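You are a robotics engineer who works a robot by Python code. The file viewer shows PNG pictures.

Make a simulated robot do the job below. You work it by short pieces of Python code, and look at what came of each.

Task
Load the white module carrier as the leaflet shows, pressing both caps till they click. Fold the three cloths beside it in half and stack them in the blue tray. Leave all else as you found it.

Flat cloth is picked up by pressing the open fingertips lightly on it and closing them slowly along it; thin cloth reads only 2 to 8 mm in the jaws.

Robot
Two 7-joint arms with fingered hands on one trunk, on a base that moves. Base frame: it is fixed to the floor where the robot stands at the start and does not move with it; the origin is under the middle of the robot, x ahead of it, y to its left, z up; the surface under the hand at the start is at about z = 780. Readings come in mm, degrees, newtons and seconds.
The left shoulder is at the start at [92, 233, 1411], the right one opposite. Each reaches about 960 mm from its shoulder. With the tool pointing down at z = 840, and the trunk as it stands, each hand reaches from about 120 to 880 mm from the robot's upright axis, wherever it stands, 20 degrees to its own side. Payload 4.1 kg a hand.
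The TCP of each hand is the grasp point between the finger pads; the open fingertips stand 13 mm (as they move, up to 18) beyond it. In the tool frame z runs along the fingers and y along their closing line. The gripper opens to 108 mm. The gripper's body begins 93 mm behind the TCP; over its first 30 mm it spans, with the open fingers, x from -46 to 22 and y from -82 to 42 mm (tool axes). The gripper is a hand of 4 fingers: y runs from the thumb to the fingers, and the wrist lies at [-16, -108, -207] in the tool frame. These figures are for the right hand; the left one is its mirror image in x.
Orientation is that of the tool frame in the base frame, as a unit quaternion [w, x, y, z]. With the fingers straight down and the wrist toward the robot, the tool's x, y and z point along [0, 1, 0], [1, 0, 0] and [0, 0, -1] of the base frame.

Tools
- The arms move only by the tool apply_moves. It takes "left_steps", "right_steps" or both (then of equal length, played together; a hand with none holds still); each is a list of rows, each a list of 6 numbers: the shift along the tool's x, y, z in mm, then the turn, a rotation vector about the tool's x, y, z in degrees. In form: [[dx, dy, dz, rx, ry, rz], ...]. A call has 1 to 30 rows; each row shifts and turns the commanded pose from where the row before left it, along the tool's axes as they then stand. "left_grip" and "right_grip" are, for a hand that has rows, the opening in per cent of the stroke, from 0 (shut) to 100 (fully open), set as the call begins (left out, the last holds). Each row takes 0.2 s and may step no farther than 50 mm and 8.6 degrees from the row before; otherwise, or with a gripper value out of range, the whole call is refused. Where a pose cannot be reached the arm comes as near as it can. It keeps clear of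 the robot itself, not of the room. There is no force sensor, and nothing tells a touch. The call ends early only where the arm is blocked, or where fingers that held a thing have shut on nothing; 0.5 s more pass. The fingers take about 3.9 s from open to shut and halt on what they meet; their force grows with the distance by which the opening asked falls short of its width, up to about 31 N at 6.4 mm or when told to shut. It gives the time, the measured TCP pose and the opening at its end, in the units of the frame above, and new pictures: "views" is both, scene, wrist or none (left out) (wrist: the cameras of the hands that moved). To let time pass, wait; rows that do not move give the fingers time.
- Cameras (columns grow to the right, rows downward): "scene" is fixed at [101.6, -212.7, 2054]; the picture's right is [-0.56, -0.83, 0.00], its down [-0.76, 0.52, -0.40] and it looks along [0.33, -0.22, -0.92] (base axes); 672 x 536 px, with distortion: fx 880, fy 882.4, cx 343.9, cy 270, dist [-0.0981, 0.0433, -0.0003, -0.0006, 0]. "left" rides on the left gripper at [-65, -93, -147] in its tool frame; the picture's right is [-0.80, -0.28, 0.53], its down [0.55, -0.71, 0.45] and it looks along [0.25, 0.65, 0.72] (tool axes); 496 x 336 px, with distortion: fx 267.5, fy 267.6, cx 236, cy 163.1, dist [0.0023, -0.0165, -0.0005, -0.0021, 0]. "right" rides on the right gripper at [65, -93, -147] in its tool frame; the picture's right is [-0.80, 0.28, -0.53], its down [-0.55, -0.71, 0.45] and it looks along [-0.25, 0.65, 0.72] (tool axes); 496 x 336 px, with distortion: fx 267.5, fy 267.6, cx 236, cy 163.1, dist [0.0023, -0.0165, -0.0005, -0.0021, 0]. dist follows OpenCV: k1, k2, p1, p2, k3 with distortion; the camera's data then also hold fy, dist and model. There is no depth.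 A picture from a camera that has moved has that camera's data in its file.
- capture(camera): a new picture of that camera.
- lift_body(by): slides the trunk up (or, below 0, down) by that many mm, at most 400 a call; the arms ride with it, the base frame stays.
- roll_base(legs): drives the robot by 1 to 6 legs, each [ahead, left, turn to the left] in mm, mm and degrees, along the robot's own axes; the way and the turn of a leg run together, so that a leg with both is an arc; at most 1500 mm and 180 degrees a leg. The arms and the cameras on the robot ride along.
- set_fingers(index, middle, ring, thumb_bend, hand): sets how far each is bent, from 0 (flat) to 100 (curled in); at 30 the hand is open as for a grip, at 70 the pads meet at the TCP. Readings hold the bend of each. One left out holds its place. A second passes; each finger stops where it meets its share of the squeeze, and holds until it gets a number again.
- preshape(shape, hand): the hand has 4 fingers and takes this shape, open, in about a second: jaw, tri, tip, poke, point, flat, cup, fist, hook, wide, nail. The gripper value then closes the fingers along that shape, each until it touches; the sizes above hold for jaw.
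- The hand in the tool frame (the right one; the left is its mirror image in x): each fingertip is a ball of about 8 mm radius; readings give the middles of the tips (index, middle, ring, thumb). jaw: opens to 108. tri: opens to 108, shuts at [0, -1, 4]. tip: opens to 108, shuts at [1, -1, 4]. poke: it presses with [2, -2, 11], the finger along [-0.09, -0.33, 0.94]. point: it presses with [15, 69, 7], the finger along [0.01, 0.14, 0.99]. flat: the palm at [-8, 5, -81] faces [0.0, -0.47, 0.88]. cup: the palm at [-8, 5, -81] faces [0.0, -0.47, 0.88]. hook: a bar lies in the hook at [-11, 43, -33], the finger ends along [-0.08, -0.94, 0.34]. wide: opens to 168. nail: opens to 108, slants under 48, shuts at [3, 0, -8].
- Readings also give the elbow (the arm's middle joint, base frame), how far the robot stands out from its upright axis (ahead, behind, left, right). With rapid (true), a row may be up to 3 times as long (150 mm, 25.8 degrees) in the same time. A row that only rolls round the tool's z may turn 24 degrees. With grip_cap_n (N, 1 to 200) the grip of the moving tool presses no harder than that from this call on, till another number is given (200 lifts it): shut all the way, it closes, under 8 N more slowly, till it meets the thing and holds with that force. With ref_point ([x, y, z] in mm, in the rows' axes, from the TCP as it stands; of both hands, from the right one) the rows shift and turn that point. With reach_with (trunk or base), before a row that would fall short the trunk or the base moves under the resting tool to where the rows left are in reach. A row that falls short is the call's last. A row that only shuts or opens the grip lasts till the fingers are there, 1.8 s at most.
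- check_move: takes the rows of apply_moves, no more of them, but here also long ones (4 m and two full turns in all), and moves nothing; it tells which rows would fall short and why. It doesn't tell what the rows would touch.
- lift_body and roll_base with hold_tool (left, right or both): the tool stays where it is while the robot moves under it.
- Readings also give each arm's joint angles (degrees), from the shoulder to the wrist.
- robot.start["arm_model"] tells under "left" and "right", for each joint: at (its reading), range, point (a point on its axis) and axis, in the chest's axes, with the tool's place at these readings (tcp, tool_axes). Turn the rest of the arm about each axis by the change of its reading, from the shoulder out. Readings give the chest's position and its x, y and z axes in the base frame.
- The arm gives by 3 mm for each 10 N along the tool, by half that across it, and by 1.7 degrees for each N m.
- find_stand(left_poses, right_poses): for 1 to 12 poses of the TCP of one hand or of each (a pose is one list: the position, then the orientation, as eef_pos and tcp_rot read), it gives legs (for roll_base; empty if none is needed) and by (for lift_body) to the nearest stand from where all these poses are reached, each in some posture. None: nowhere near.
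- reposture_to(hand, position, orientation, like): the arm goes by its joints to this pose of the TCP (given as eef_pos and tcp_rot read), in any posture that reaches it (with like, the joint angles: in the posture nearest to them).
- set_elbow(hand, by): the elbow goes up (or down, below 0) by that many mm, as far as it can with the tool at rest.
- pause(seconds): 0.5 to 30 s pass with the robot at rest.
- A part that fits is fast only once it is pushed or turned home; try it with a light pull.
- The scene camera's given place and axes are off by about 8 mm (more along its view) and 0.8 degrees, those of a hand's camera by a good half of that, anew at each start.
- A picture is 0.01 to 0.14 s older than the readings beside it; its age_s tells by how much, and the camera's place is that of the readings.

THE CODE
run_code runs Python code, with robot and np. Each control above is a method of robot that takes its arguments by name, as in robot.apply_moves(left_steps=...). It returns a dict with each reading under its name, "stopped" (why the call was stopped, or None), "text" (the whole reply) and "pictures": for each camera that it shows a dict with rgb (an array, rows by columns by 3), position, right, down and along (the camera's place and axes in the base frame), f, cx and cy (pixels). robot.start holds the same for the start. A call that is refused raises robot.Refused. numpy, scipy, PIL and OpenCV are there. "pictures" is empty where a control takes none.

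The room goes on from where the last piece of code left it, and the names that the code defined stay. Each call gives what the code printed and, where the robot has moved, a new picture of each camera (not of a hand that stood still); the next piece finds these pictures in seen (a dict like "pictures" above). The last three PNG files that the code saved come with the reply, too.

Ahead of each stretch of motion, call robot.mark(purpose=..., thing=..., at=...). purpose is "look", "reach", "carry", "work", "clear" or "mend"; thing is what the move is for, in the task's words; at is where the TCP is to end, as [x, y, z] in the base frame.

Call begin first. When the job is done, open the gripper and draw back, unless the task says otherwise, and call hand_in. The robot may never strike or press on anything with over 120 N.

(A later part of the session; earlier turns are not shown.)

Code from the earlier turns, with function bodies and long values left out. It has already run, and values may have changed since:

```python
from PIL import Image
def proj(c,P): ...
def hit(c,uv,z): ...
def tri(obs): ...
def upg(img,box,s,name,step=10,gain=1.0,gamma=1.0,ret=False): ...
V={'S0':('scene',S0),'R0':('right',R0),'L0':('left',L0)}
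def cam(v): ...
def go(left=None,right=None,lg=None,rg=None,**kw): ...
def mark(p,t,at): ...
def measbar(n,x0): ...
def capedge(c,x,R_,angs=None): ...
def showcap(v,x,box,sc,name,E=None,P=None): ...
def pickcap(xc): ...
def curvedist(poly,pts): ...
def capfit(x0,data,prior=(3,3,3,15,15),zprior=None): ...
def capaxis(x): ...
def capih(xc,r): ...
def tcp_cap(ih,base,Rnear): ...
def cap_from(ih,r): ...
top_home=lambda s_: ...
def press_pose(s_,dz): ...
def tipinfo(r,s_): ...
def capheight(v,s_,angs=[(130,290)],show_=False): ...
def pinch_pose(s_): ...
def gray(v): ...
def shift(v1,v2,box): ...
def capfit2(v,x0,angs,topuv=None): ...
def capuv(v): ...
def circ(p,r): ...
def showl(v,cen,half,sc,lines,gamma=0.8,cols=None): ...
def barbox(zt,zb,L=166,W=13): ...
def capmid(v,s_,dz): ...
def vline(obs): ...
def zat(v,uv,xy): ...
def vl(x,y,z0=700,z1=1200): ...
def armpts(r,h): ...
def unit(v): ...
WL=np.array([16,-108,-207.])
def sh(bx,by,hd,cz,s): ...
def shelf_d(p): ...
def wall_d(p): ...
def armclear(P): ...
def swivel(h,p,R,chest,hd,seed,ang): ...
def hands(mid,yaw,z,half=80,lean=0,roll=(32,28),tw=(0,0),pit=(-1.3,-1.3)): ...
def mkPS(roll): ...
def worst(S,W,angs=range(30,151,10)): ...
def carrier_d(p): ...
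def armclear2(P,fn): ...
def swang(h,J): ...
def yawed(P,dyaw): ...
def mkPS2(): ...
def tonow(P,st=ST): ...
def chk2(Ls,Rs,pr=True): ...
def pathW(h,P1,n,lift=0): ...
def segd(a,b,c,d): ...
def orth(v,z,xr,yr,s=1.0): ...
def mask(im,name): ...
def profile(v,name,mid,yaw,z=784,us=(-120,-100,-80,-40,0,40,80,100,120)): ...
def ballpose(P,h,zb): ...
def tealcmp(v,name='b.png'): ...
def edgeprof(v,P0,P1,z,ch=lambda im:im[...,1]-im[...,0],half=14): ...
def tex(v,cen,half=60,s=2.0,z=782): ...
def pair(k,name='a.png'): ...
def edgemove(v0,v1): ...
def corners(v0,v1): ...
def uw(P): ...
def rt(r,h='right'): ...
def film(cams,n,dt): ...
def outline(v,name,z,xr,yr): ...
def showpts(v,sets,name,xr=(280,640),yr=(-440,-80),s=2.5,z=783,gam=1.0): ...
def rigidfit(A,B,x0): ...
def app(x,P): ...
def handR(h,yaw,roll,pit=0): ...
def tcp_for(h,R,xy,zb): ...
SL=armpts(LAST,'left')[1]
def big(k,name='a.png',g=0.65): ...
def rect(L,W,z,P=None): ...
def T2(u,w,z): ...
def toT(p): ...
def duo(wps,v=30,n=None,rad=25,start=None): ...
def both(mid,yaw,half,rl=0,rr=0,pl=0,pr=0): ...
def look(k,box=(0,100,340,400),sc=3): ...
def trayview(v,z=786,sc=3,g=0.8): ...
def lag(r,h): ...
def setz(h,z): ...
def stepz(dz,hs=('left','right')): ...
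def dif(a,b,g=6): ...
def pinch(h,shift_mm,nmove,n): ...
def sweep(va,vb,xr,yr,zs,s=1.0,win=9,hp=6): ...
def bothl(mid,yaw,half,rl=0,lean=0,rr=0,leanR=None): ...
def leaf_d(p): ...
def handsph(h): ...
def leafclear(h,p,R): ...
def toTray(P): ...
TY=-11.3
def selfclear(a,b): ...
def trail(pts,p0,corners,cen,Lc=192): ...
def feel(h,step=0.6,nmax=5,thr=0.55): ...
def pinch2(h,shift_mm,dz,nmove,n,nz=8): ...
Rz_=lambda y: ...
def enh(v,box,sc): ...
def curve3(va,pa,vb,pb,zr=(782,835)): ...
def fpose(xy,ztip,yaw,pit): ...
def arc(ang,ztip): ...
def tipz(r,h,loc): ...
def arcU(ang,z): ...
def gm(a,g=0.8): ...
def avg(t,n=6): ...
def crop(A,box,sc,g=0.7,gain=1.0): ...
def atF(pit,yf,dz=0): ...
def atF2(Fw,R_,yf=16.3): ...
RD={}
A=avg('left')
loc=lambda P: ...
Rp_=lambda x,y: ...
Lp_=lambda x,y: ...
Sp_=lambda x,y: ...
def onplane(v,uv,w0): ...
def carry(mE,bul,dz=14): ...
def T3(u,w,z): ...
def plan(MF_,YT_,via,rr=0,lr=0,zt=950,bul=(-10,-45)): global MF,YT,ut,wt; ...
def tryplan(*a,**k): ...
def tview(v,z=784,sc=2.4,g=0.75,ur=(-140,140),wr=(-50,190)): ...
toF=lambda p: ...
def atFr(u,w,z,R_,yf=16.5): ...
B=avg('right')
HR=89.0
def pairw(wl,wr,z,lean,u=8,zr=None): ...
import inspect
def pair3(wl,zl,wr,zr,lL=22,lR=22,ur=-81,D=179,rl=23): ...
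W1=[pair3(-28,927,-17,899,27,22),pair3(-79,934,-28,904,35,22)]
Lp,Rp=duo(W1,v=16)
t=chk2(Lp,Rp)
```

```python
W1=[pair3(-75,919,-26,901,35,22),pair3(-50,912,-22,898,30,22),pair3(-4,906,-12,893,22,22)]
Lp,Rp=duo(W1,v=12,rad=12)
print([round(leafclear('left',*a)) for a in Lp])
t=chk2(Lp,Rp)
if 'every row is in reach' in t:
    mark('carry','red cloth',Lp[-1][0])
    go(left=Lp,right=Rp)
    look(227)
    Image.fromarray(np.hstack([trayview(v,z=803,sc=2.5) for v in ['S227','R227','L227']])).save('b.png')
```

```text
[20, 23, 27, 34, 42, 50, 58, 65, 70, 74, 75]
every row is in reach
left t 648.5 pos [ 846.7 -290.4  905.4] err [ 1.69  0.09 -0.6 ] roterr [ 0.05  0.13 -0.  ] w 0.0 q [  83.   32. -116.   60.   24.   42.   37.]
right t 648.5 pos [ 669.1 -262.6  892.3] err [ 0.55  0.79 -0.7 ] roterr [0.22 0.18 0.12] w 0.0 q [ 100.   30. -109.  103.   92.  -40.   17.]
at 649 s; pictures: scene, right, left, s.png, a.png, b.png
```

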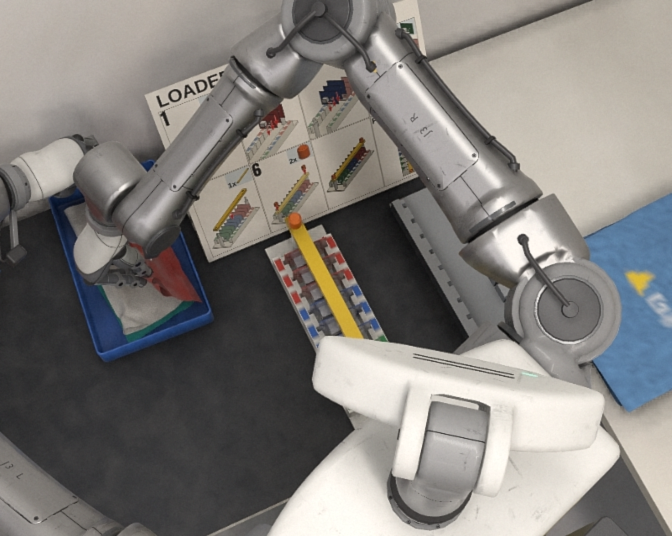

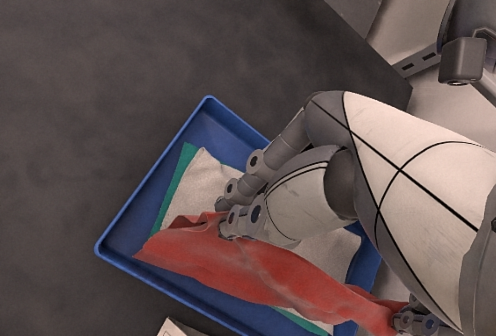

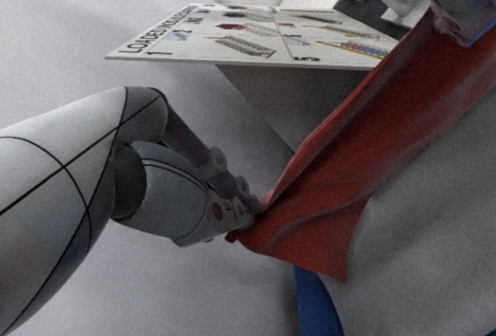

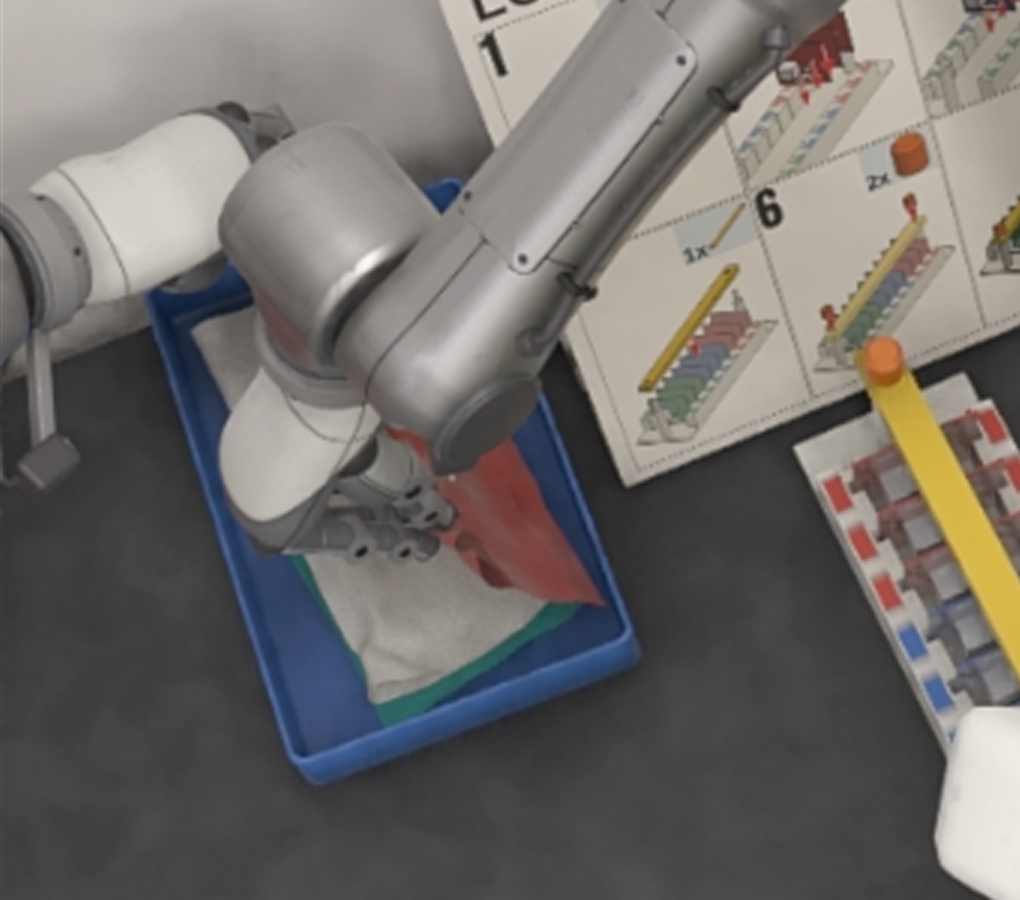

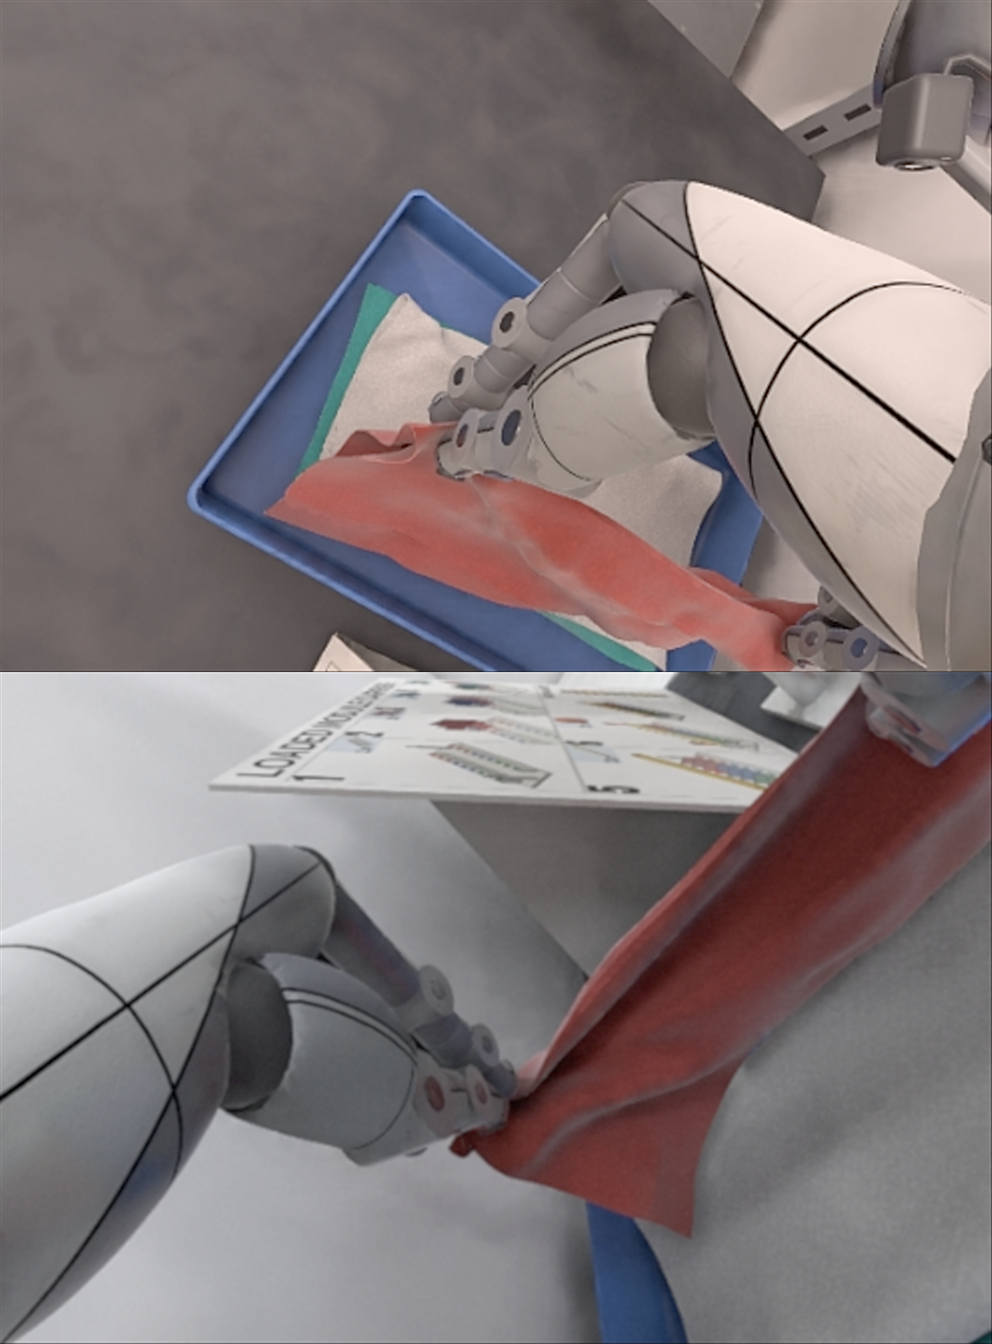

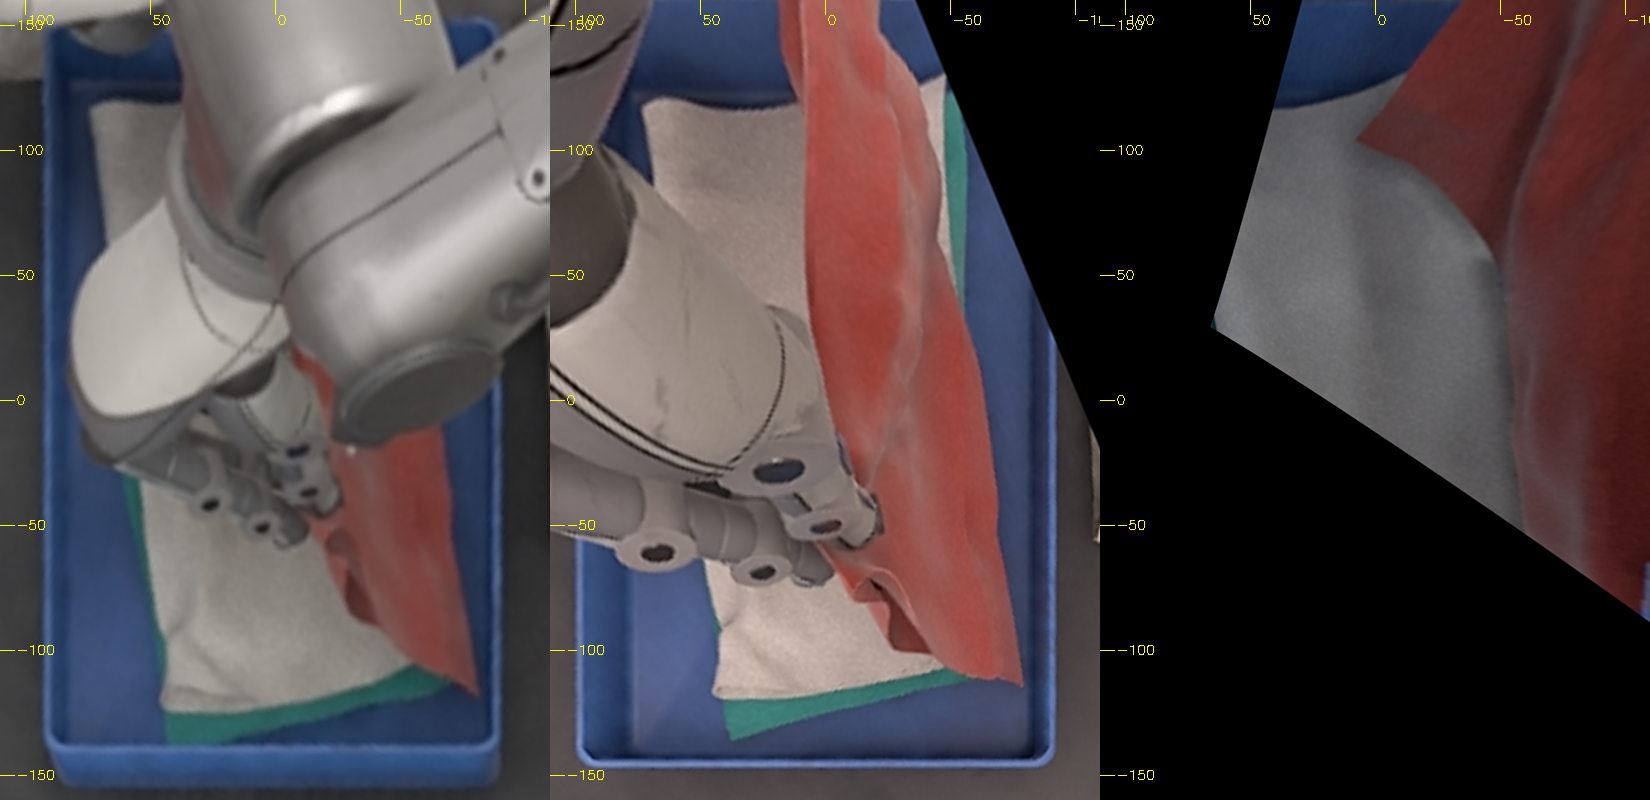

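```python
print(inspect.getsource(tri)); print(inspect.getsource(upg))
A=upg(V['R226'][1]['rgb'],np.array((300,240,460,336)),6,20,0,ret=True,gamma=0.7)
B=upg(V['R223'][1]['rgb'],np.array((280,230,440,326)),6,20,0,ret=True,gamma=0.7)
Image.fromarray(np.vstack([A,B])).save('a.png')
A=upg(V['L226'][1]['rgb'],np.array((210,190,410,336)),4.8,20,0,ret=True,gamma=0.6)
B=upg(V['L227'][1]['rgb'],np.array((210,170,410,316)),4.8,20,0,ret=True,gamma=0.6)
Image.fromarray(np.vstack([A,B])).save('b.png')
```

```text
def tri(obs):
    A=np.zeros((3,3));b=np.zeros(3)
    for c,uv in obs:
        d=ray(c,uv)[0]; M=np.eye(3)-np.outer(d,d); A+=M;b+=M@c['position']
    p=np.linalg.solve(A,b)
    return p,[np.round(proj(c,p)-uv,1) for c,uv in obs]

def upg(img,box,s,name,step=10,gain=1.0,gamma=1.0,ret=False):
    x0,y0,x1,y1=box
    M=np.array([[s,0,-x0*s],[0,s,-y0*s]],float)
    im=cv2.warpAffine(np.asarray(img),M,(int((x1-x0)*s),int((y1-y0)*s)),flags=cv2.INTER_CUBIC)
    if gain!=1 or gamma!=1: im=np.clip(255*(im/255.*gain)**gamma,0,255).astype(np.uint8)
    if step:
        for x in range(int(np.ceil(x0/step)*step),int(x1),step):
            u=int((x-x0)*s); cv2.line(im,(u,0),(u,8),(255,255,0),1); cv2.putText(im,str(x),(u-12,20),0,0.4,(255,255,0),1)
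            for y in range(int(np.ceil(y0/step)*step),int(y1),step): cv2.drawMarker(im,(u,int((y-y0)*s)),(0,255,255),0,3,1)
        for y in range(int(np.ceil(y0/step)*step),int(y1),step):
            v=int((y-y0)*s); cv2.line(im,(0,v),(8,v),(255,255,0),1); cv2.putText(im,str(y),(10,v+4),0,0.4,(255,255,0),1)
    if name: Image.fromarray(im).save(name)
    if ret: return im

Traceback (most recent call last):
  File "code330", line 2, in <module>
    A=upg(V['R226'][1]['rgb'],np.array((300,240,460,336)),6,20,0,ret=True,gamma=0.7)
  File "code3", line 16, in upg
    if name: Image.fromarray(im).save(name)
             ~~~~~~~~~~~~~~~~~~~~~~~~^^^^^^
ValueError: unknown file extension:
at 649 s; pictures: none, as the robot has not moved
```

```python
A=upg(V['R226'][1]['rgb'],np.array((300,240,460,336)),6,None,20,ret=True,gamma=0.7)
B=upg(V['R223'][1]['rgb'],np.array((280,230,440,326)),6,None,20,ret=True,gamma=0.7)
Image.fromarray(np.vstack([A,B])).save('a.png')
A=upg(V['L226'][1]['rgb'],np.array((210,190,410,336)),4.8,None,20,ret=True,gamma=0.6)
B=upg(V['L227'][1]['rgb'],np.array((210,170,410,316)),4.8,None,20,ret=True,gamma=0.6)
Image.fromarray(np.vstack([A,B])).save('b.png')
for v,uv,rv in (('L223',(347,321),'R223'),('L226',(340,358),'R226'),('L227',(346,283),'R227')):
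    for z in (800,815,830,845,860):
        P=hit(cam(v),uv,z); ph=np.array(RD[v]['left_eef_pos'])
        print(v,z,np.round(toT(P)),round(np.linalg.norm(P-ph)),np.round(proj(cam(rv),P)))
```

```text
L223 800 [140. -32.] 147 [328. 279.]
L223 815 [127. -25.] 131 [332. 272.]
L223 830 [115. -19.] 117 [335. 265.]
L223 845 [103. -12.] 104 [340. 257.]
L223 860 [91. -5.] 94 [344. 249.]
L226 800 [143. -76.] 142 [351. 287.]
L226 815 [132. -62.] 125 [355. 277.]
L226 830 [121. -47.] 111 [360. 266.]
L226 845 [111. -33.] 100 [365. 254.]
L226 860 [100. -18.] 95 [370. 241.]
L227 800 [106.   6.] 106 [333. 281.]
L227 815 [94. 16.] 93 [339. 272.]
L227 830 [83. 26.] 82 [345. 262.]
L227 845 [72. 35.] 77 [352. 251.]
L227 860 [60. 45.] 77 [359. 239.]
at 649 s; pictures: a.png, b.png
```

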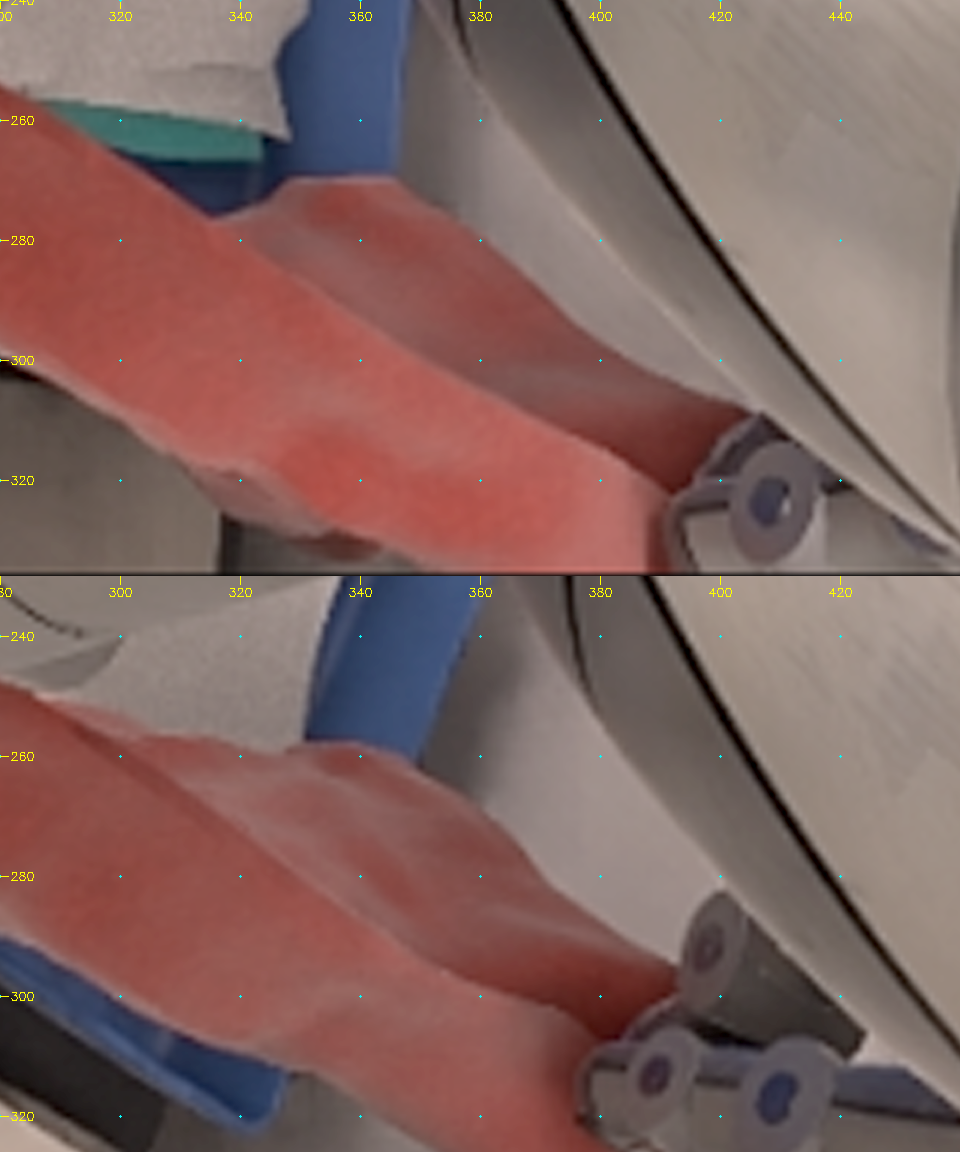

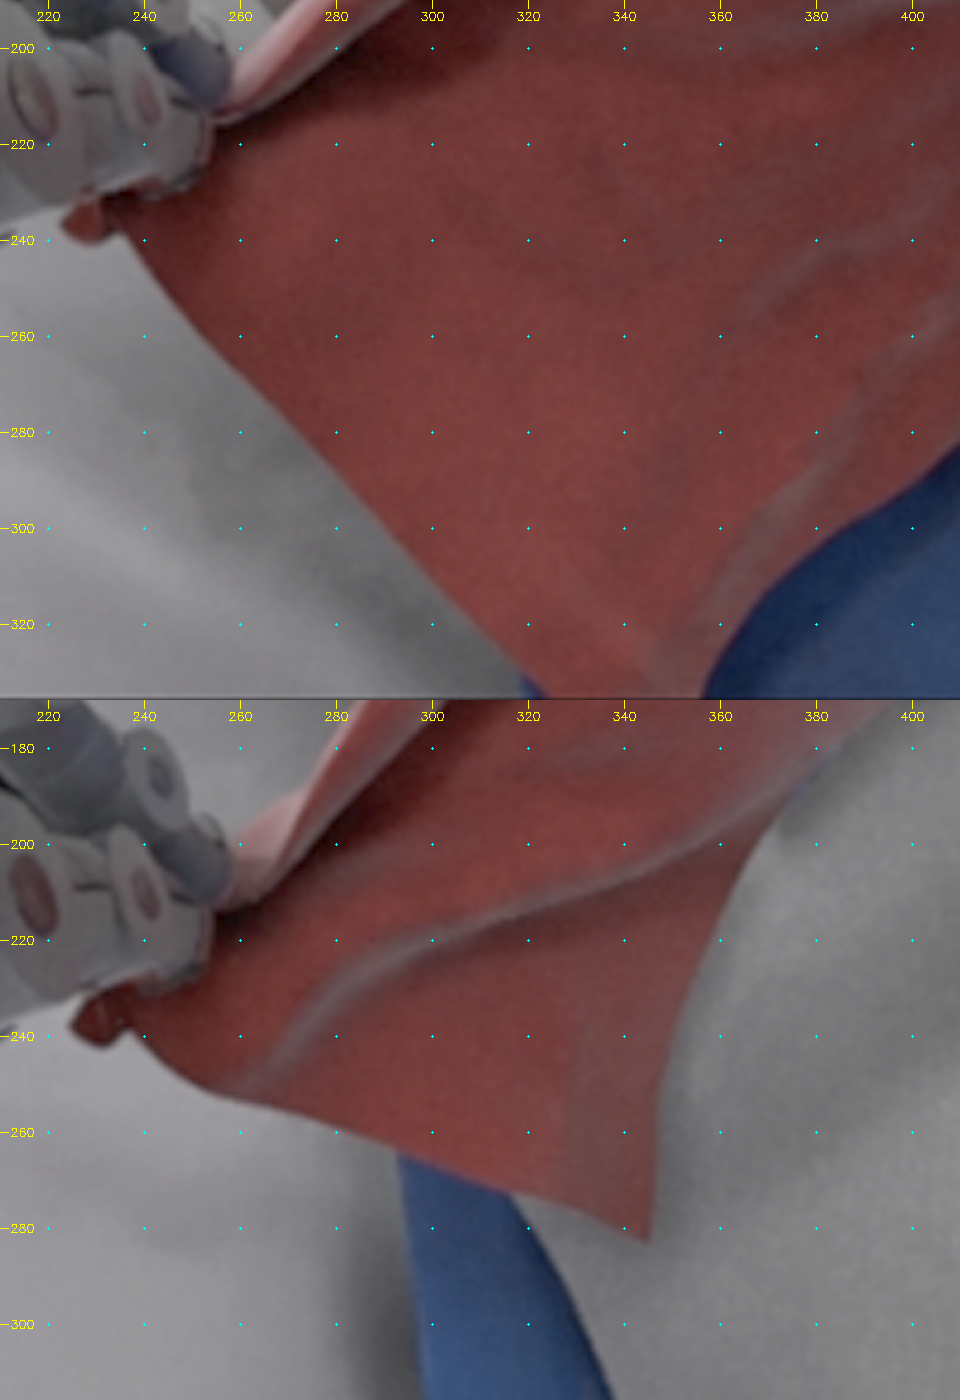

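```python
W1=[pair3(-28,921,-16,898,27,22),pair3(-78,922,-27,903,35,22),pair3(-78,893,-26,897,35,22),pair3(-45,888,-18,890,29,22),pair3(4,884,-4,880,22,22)]
Lp,Rp=duo(W1,v=15,rad=12)
print(len(Lp),[round(leafclear('left',*a)) for a in Lp],min(selfclear(a,b) for a,b in zip(Lp,Rp)))
t=chk2(Lp,Rp)
if 'every row is in reach' in t:
    mark('mend','red cloth',Lp[-1][0])
    go(left=Lp,right=Rp)
    look(228)
    Image.fromarray(np.hstack([trayview(v,z=803,sc=2.5) for v in ['S228','R228','L228']])).save('b.png')
```

```text
16 [73, 67, 58, 48, 38, 27, 22, 24, 30, 40, 51, 62, 72, 79, 84, 86] 31.190234788303357
left hand would fall short: row 7, 8 (row 7: the arm is stretched; short by 8.0 mm and 2.0 degrees; another posture of the arm reaches the last pose; with reach_with the robot looks for a place from which the rows are in reach)
at 649 s; pictures: scene
```

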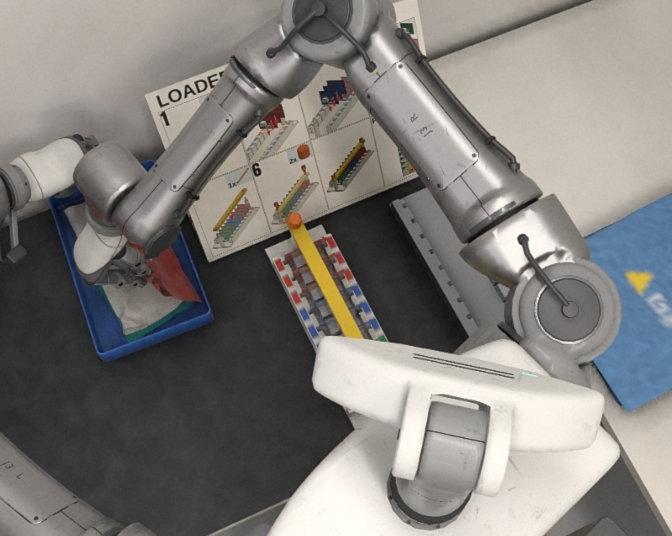

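```python
def plan(wl,lL,rl,wr=-27):
    return [pair3(-28,921,-16,898,(22+lL)/2,22,rl=(23+rl)/2),pair3(wl,920,wr,903,lL,22,rl=rl),pair3(wl,893,wr+1,897,lL,22,rl=rl),pair3(-45,888,-18,890,(22+lL)/2,22,rl=(23+rl)/2),pair3(4,884,-4,880,22,22)]
for wl,lL,rl,wr in ((-78,28,23,-27),(-78,28,30,-27),(-78,32,30,-36),(-78,35,30,-36),(-78,30,23,-38)):
    Lp,Rp=duo(plan(wl,lL,rl,wr),v=13,rad=8)
    print((wl,lL,rl,wr),len(Lp),round(min(leafclear('left',*a) for a in Lp)),round(min(selfclear(a,b) for a,b in zip(Lp,Rp))),chk2(Lp,Rp,False)[:110])
```

```text
(-78, 28, 23, -27) 18 15 31 every row is in reach
(-78, 28, 30, -27) 18 15 28 every row is in reach
(-78, 32, 30, -36) 18 17 30 every row is in reach
(-78, 35, 30, -36) 18 19 31 every row is in reach
(-78, 30, 23, -38) 18 16 31 every row is in reach
at 649 s; pictures: scene
```

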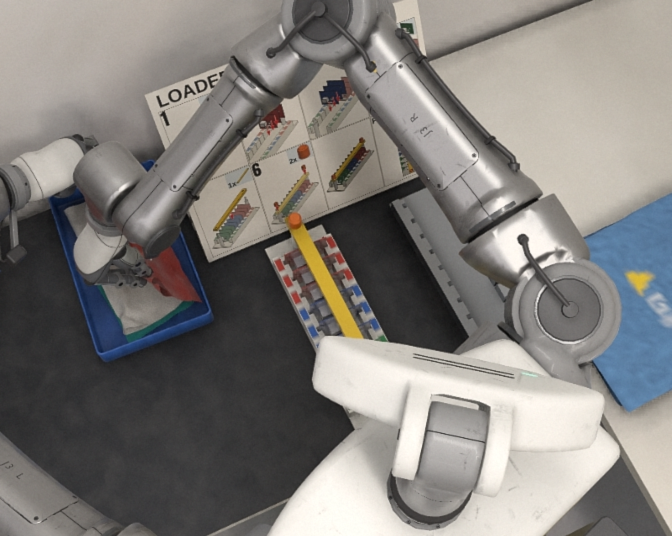

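```python
Lp,Rp=duo(plan(-78,30,26,-31),v=13,rad=8)
t=chk2(Lp,Rp); print(round(min(leafclear('left',*a) for a in Lp)))
if 'every row is in reach' in t:
    mark('mend','red cloth',Lp[-1][0])
    go(left=Lp,right=Rp)
    look(228)
    Image.fromarray(np.hstack([trayview(v,z=803,sc=2.5) for v in ['S228','R228','L228']])).save('b.png')
```

```text
every row is in reach
16
left t 653.4 pos [ 848.3 -282.9  883.4] err [ 1.3  -0.17 -0.6 ] roterr [-0.02  0.07 -0.27] w 0.0 q [  80.   31. -115.   57.   24.   44.   36.]
right t 653.4 pos [ 670.6 -254.2  879.3] err [ 0.48  1.34 -0.7 ] roterr [-0.15 -0.02  0.14] w 0.0 q [  99.   28. -109.  101.   90.  -39.   17.]
at 653 s; pictures: scene, right, left, s.png, a.png, b.png
```

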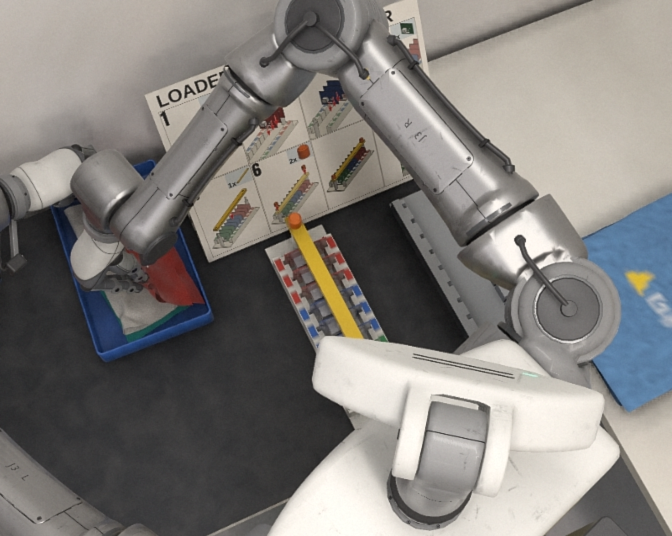

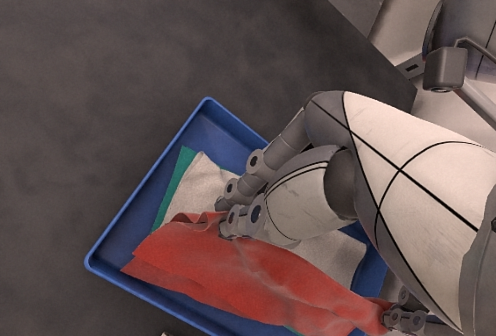

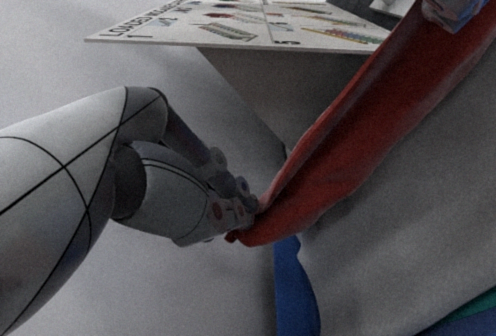

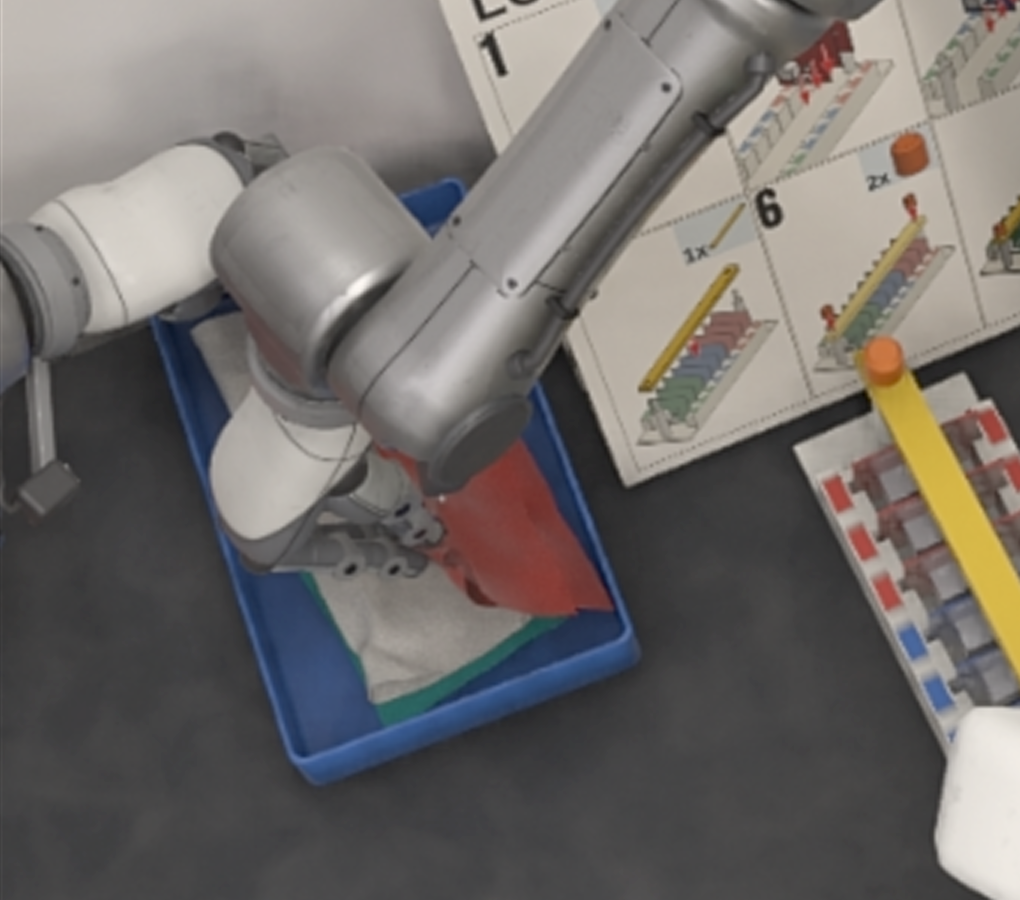

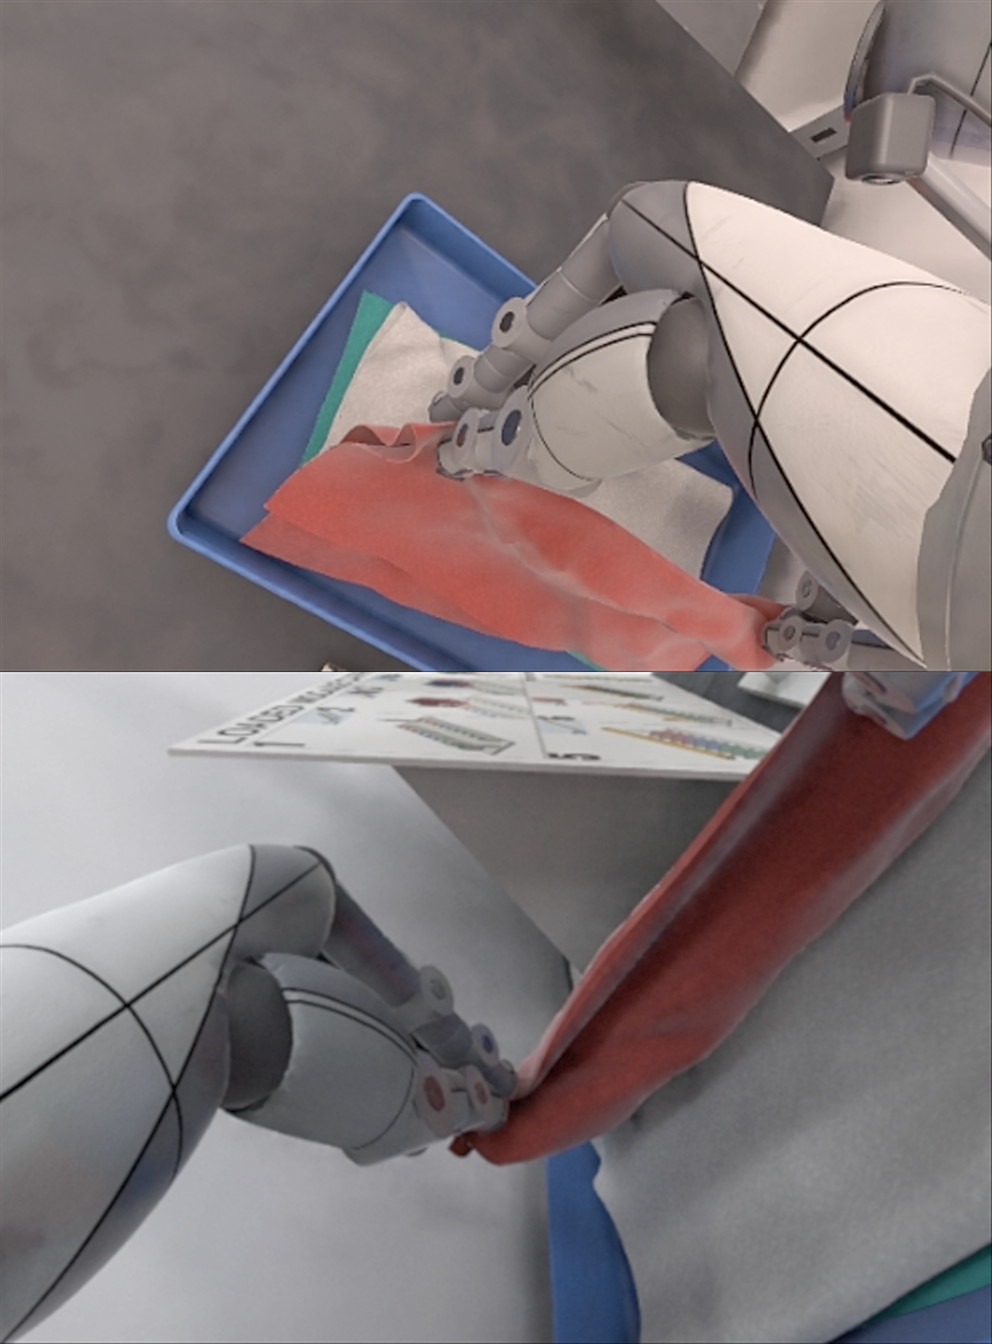

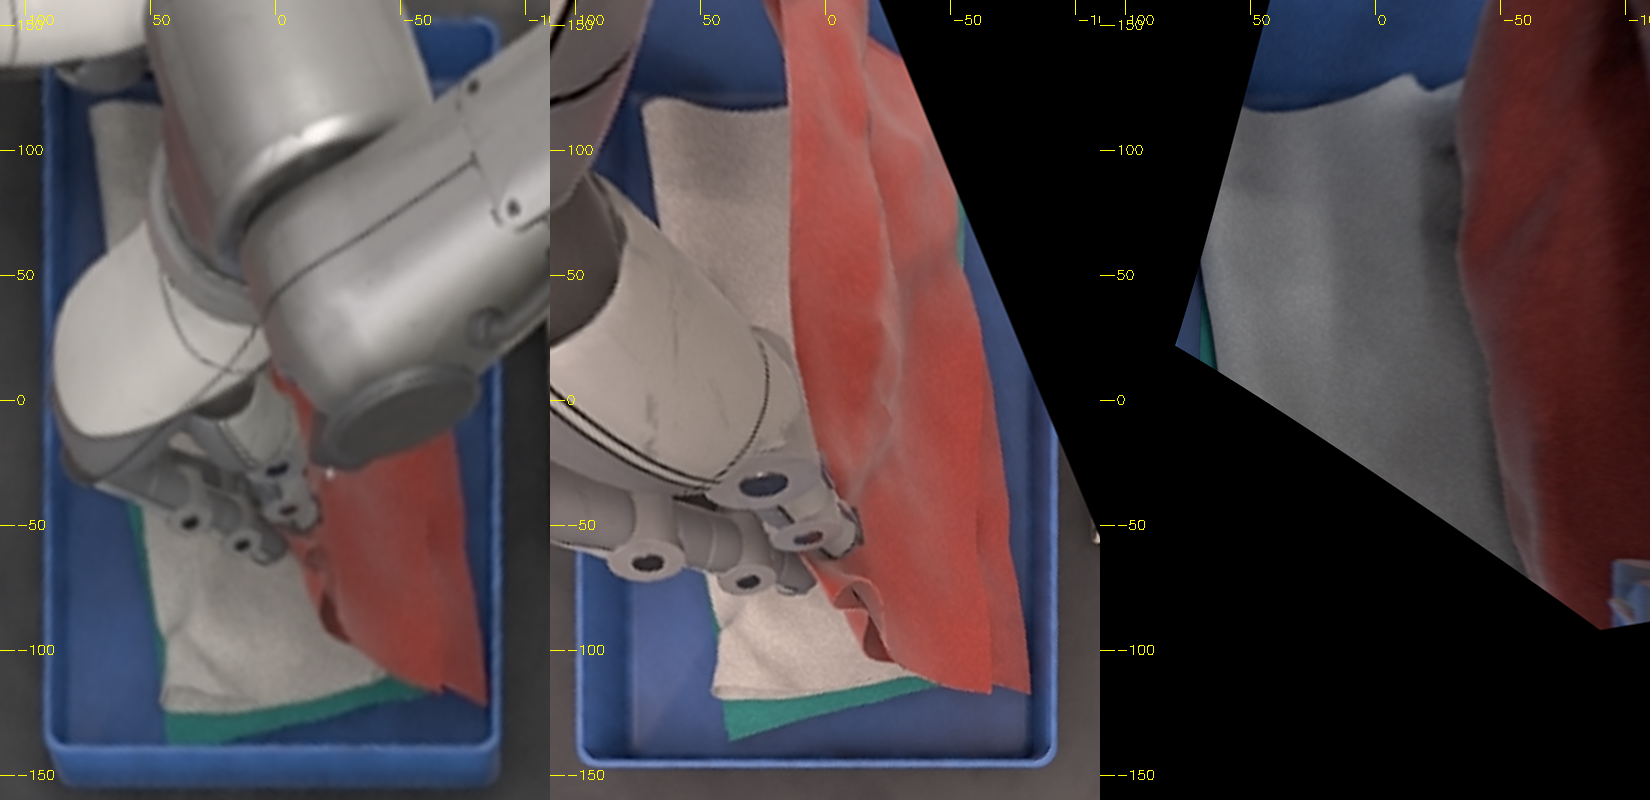

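```python
W1=[pair3(29,867,19,864,21,21),pair3(47,842,36,842,20,20),pair3(55,826,43,825,20,20)]
Lp,Rp=duo(W1,v=13,rad=15)
print(len(Lp),min(selfclear(a,b) for a,b in zip(Lp,Rp)),min(worst(SL,a[0]+a[1]@WL) for a in Lp))
t=chk2(Lp,Rp)
if 'every row is in reach' in t:
    mark('carry','red cloth',Lp[-1][0])
    go(left=Lp,right=Rp)
    look(229)
    Image.fromarray(np.hstack([trayview(v,z=806,sc=2.5) for v in ['S229','R229','L229']])).save('b.png')
```

```text
10 31.533839549734708 113.3590987343031
every row is in reach
left t 655.9 pos [ 858.3 -232.4  825.6] err [ 1.49  0.28 -0.4 ] roterr [0.04 0.11 0.13] w 0.0 q [  74.   27. -118.   43.   24.   51.   34.]
right t 655.9 pos [ 679.6 -208.6  824.5] err [ 0.27  0.85 -0.5 ] roterr [ 0.43 -0.06  0.01] w 0.0 q [  94.   20. -109.   90.   90.  -37.   14.]
at 656 s; pictures: scene, right, left, s.png, a.png, b.png
```

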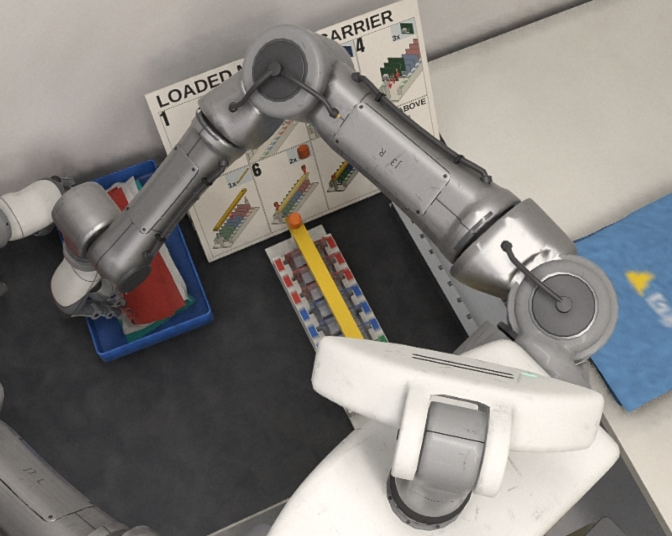

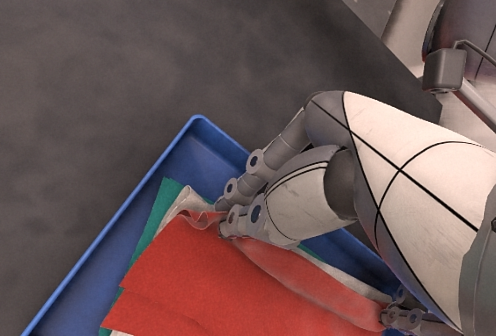

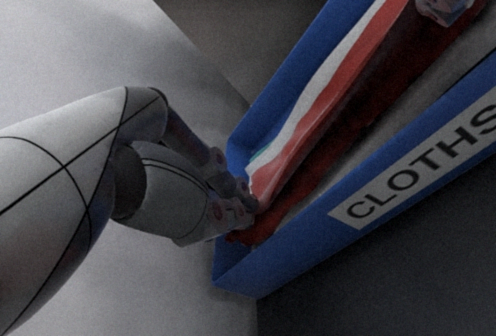

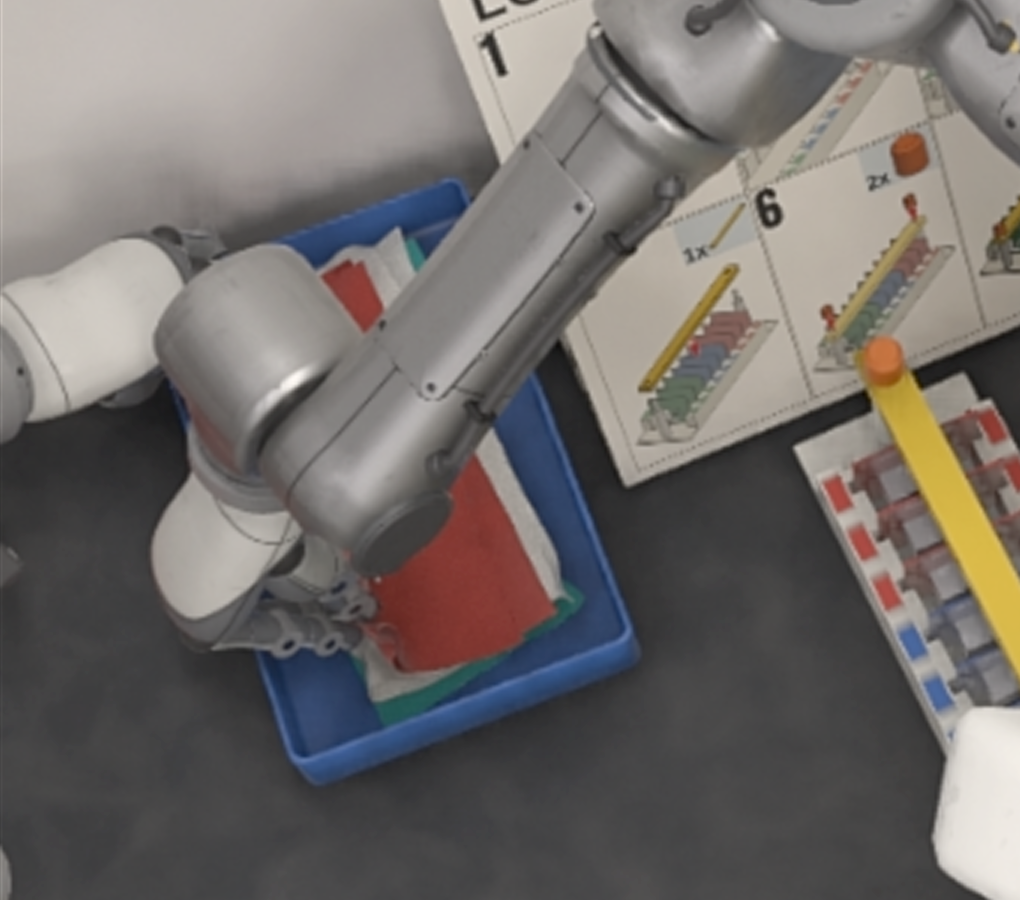

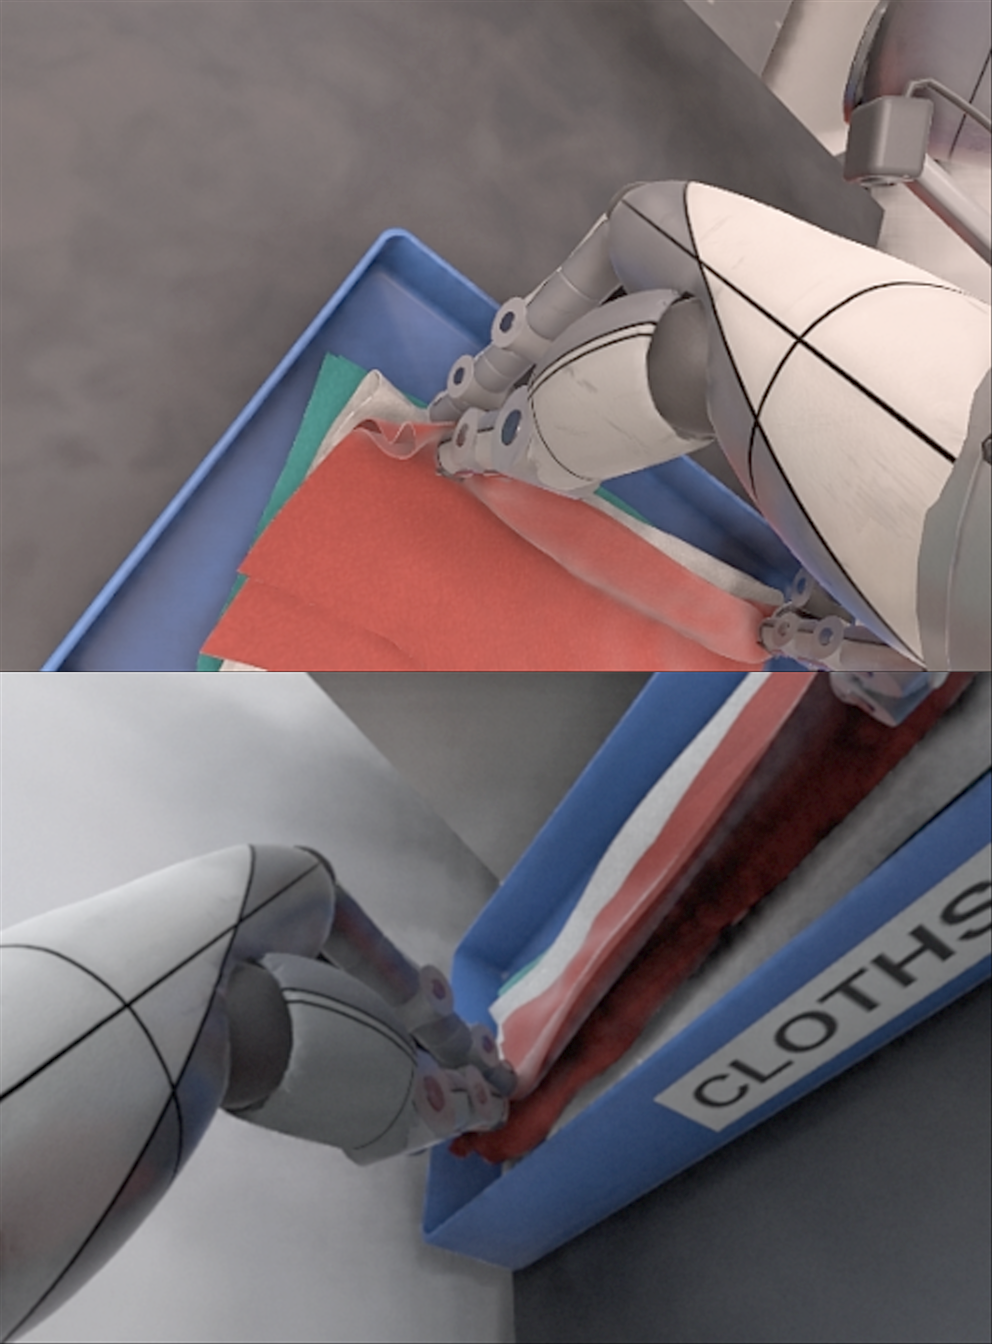

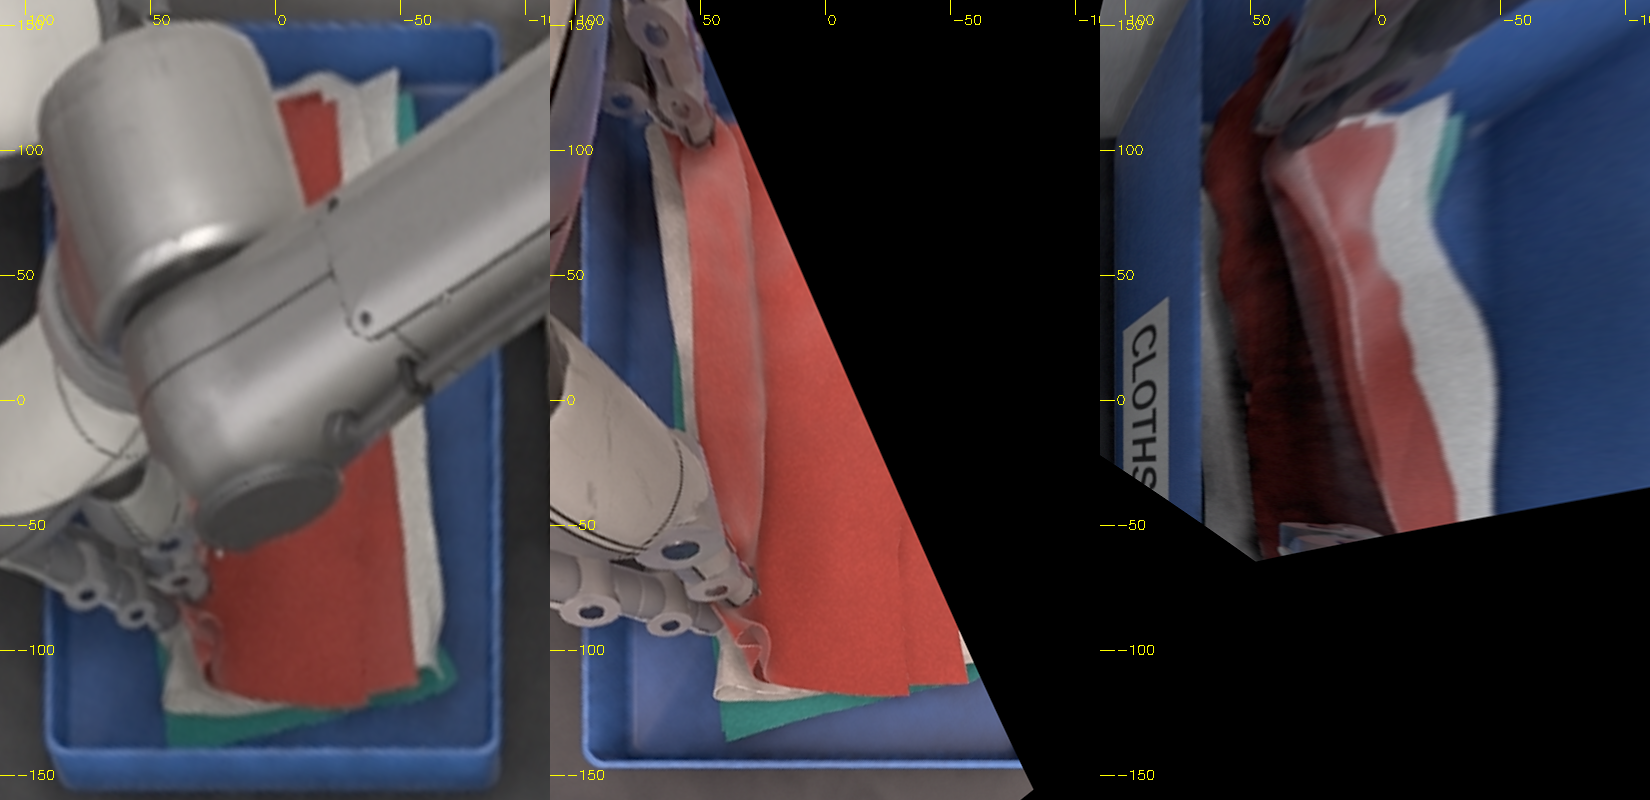

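```python
A=upg(V['R229'][1]['rgb'],np.array((140,170,270,260)),7.5,None,20,ret=True,gamma=0.8)
B=upg(V['R228'][1]['rgb'],np.array((140,170,270,260)),7.5,None,20,ret=True,gamma=0.8)
Image.fromarray(np.vstack([A,B])).save('a.png')
A=upg(V['L229'][1]['rgb'],np.array((205,60,420,270)),4.6,None,20,ret=True,gamma=0.55)
Image.fromarray(A).save('b.png')
A=upg(V['R229'][1]['rgb'],np.array((220,220,440,336)),4.6,None,20,ret=True,gamma=0.9)
Image.fromarray(A).save('s.png')
```

```text
at 656 s; pictures: a.png, b.png, s.png
```

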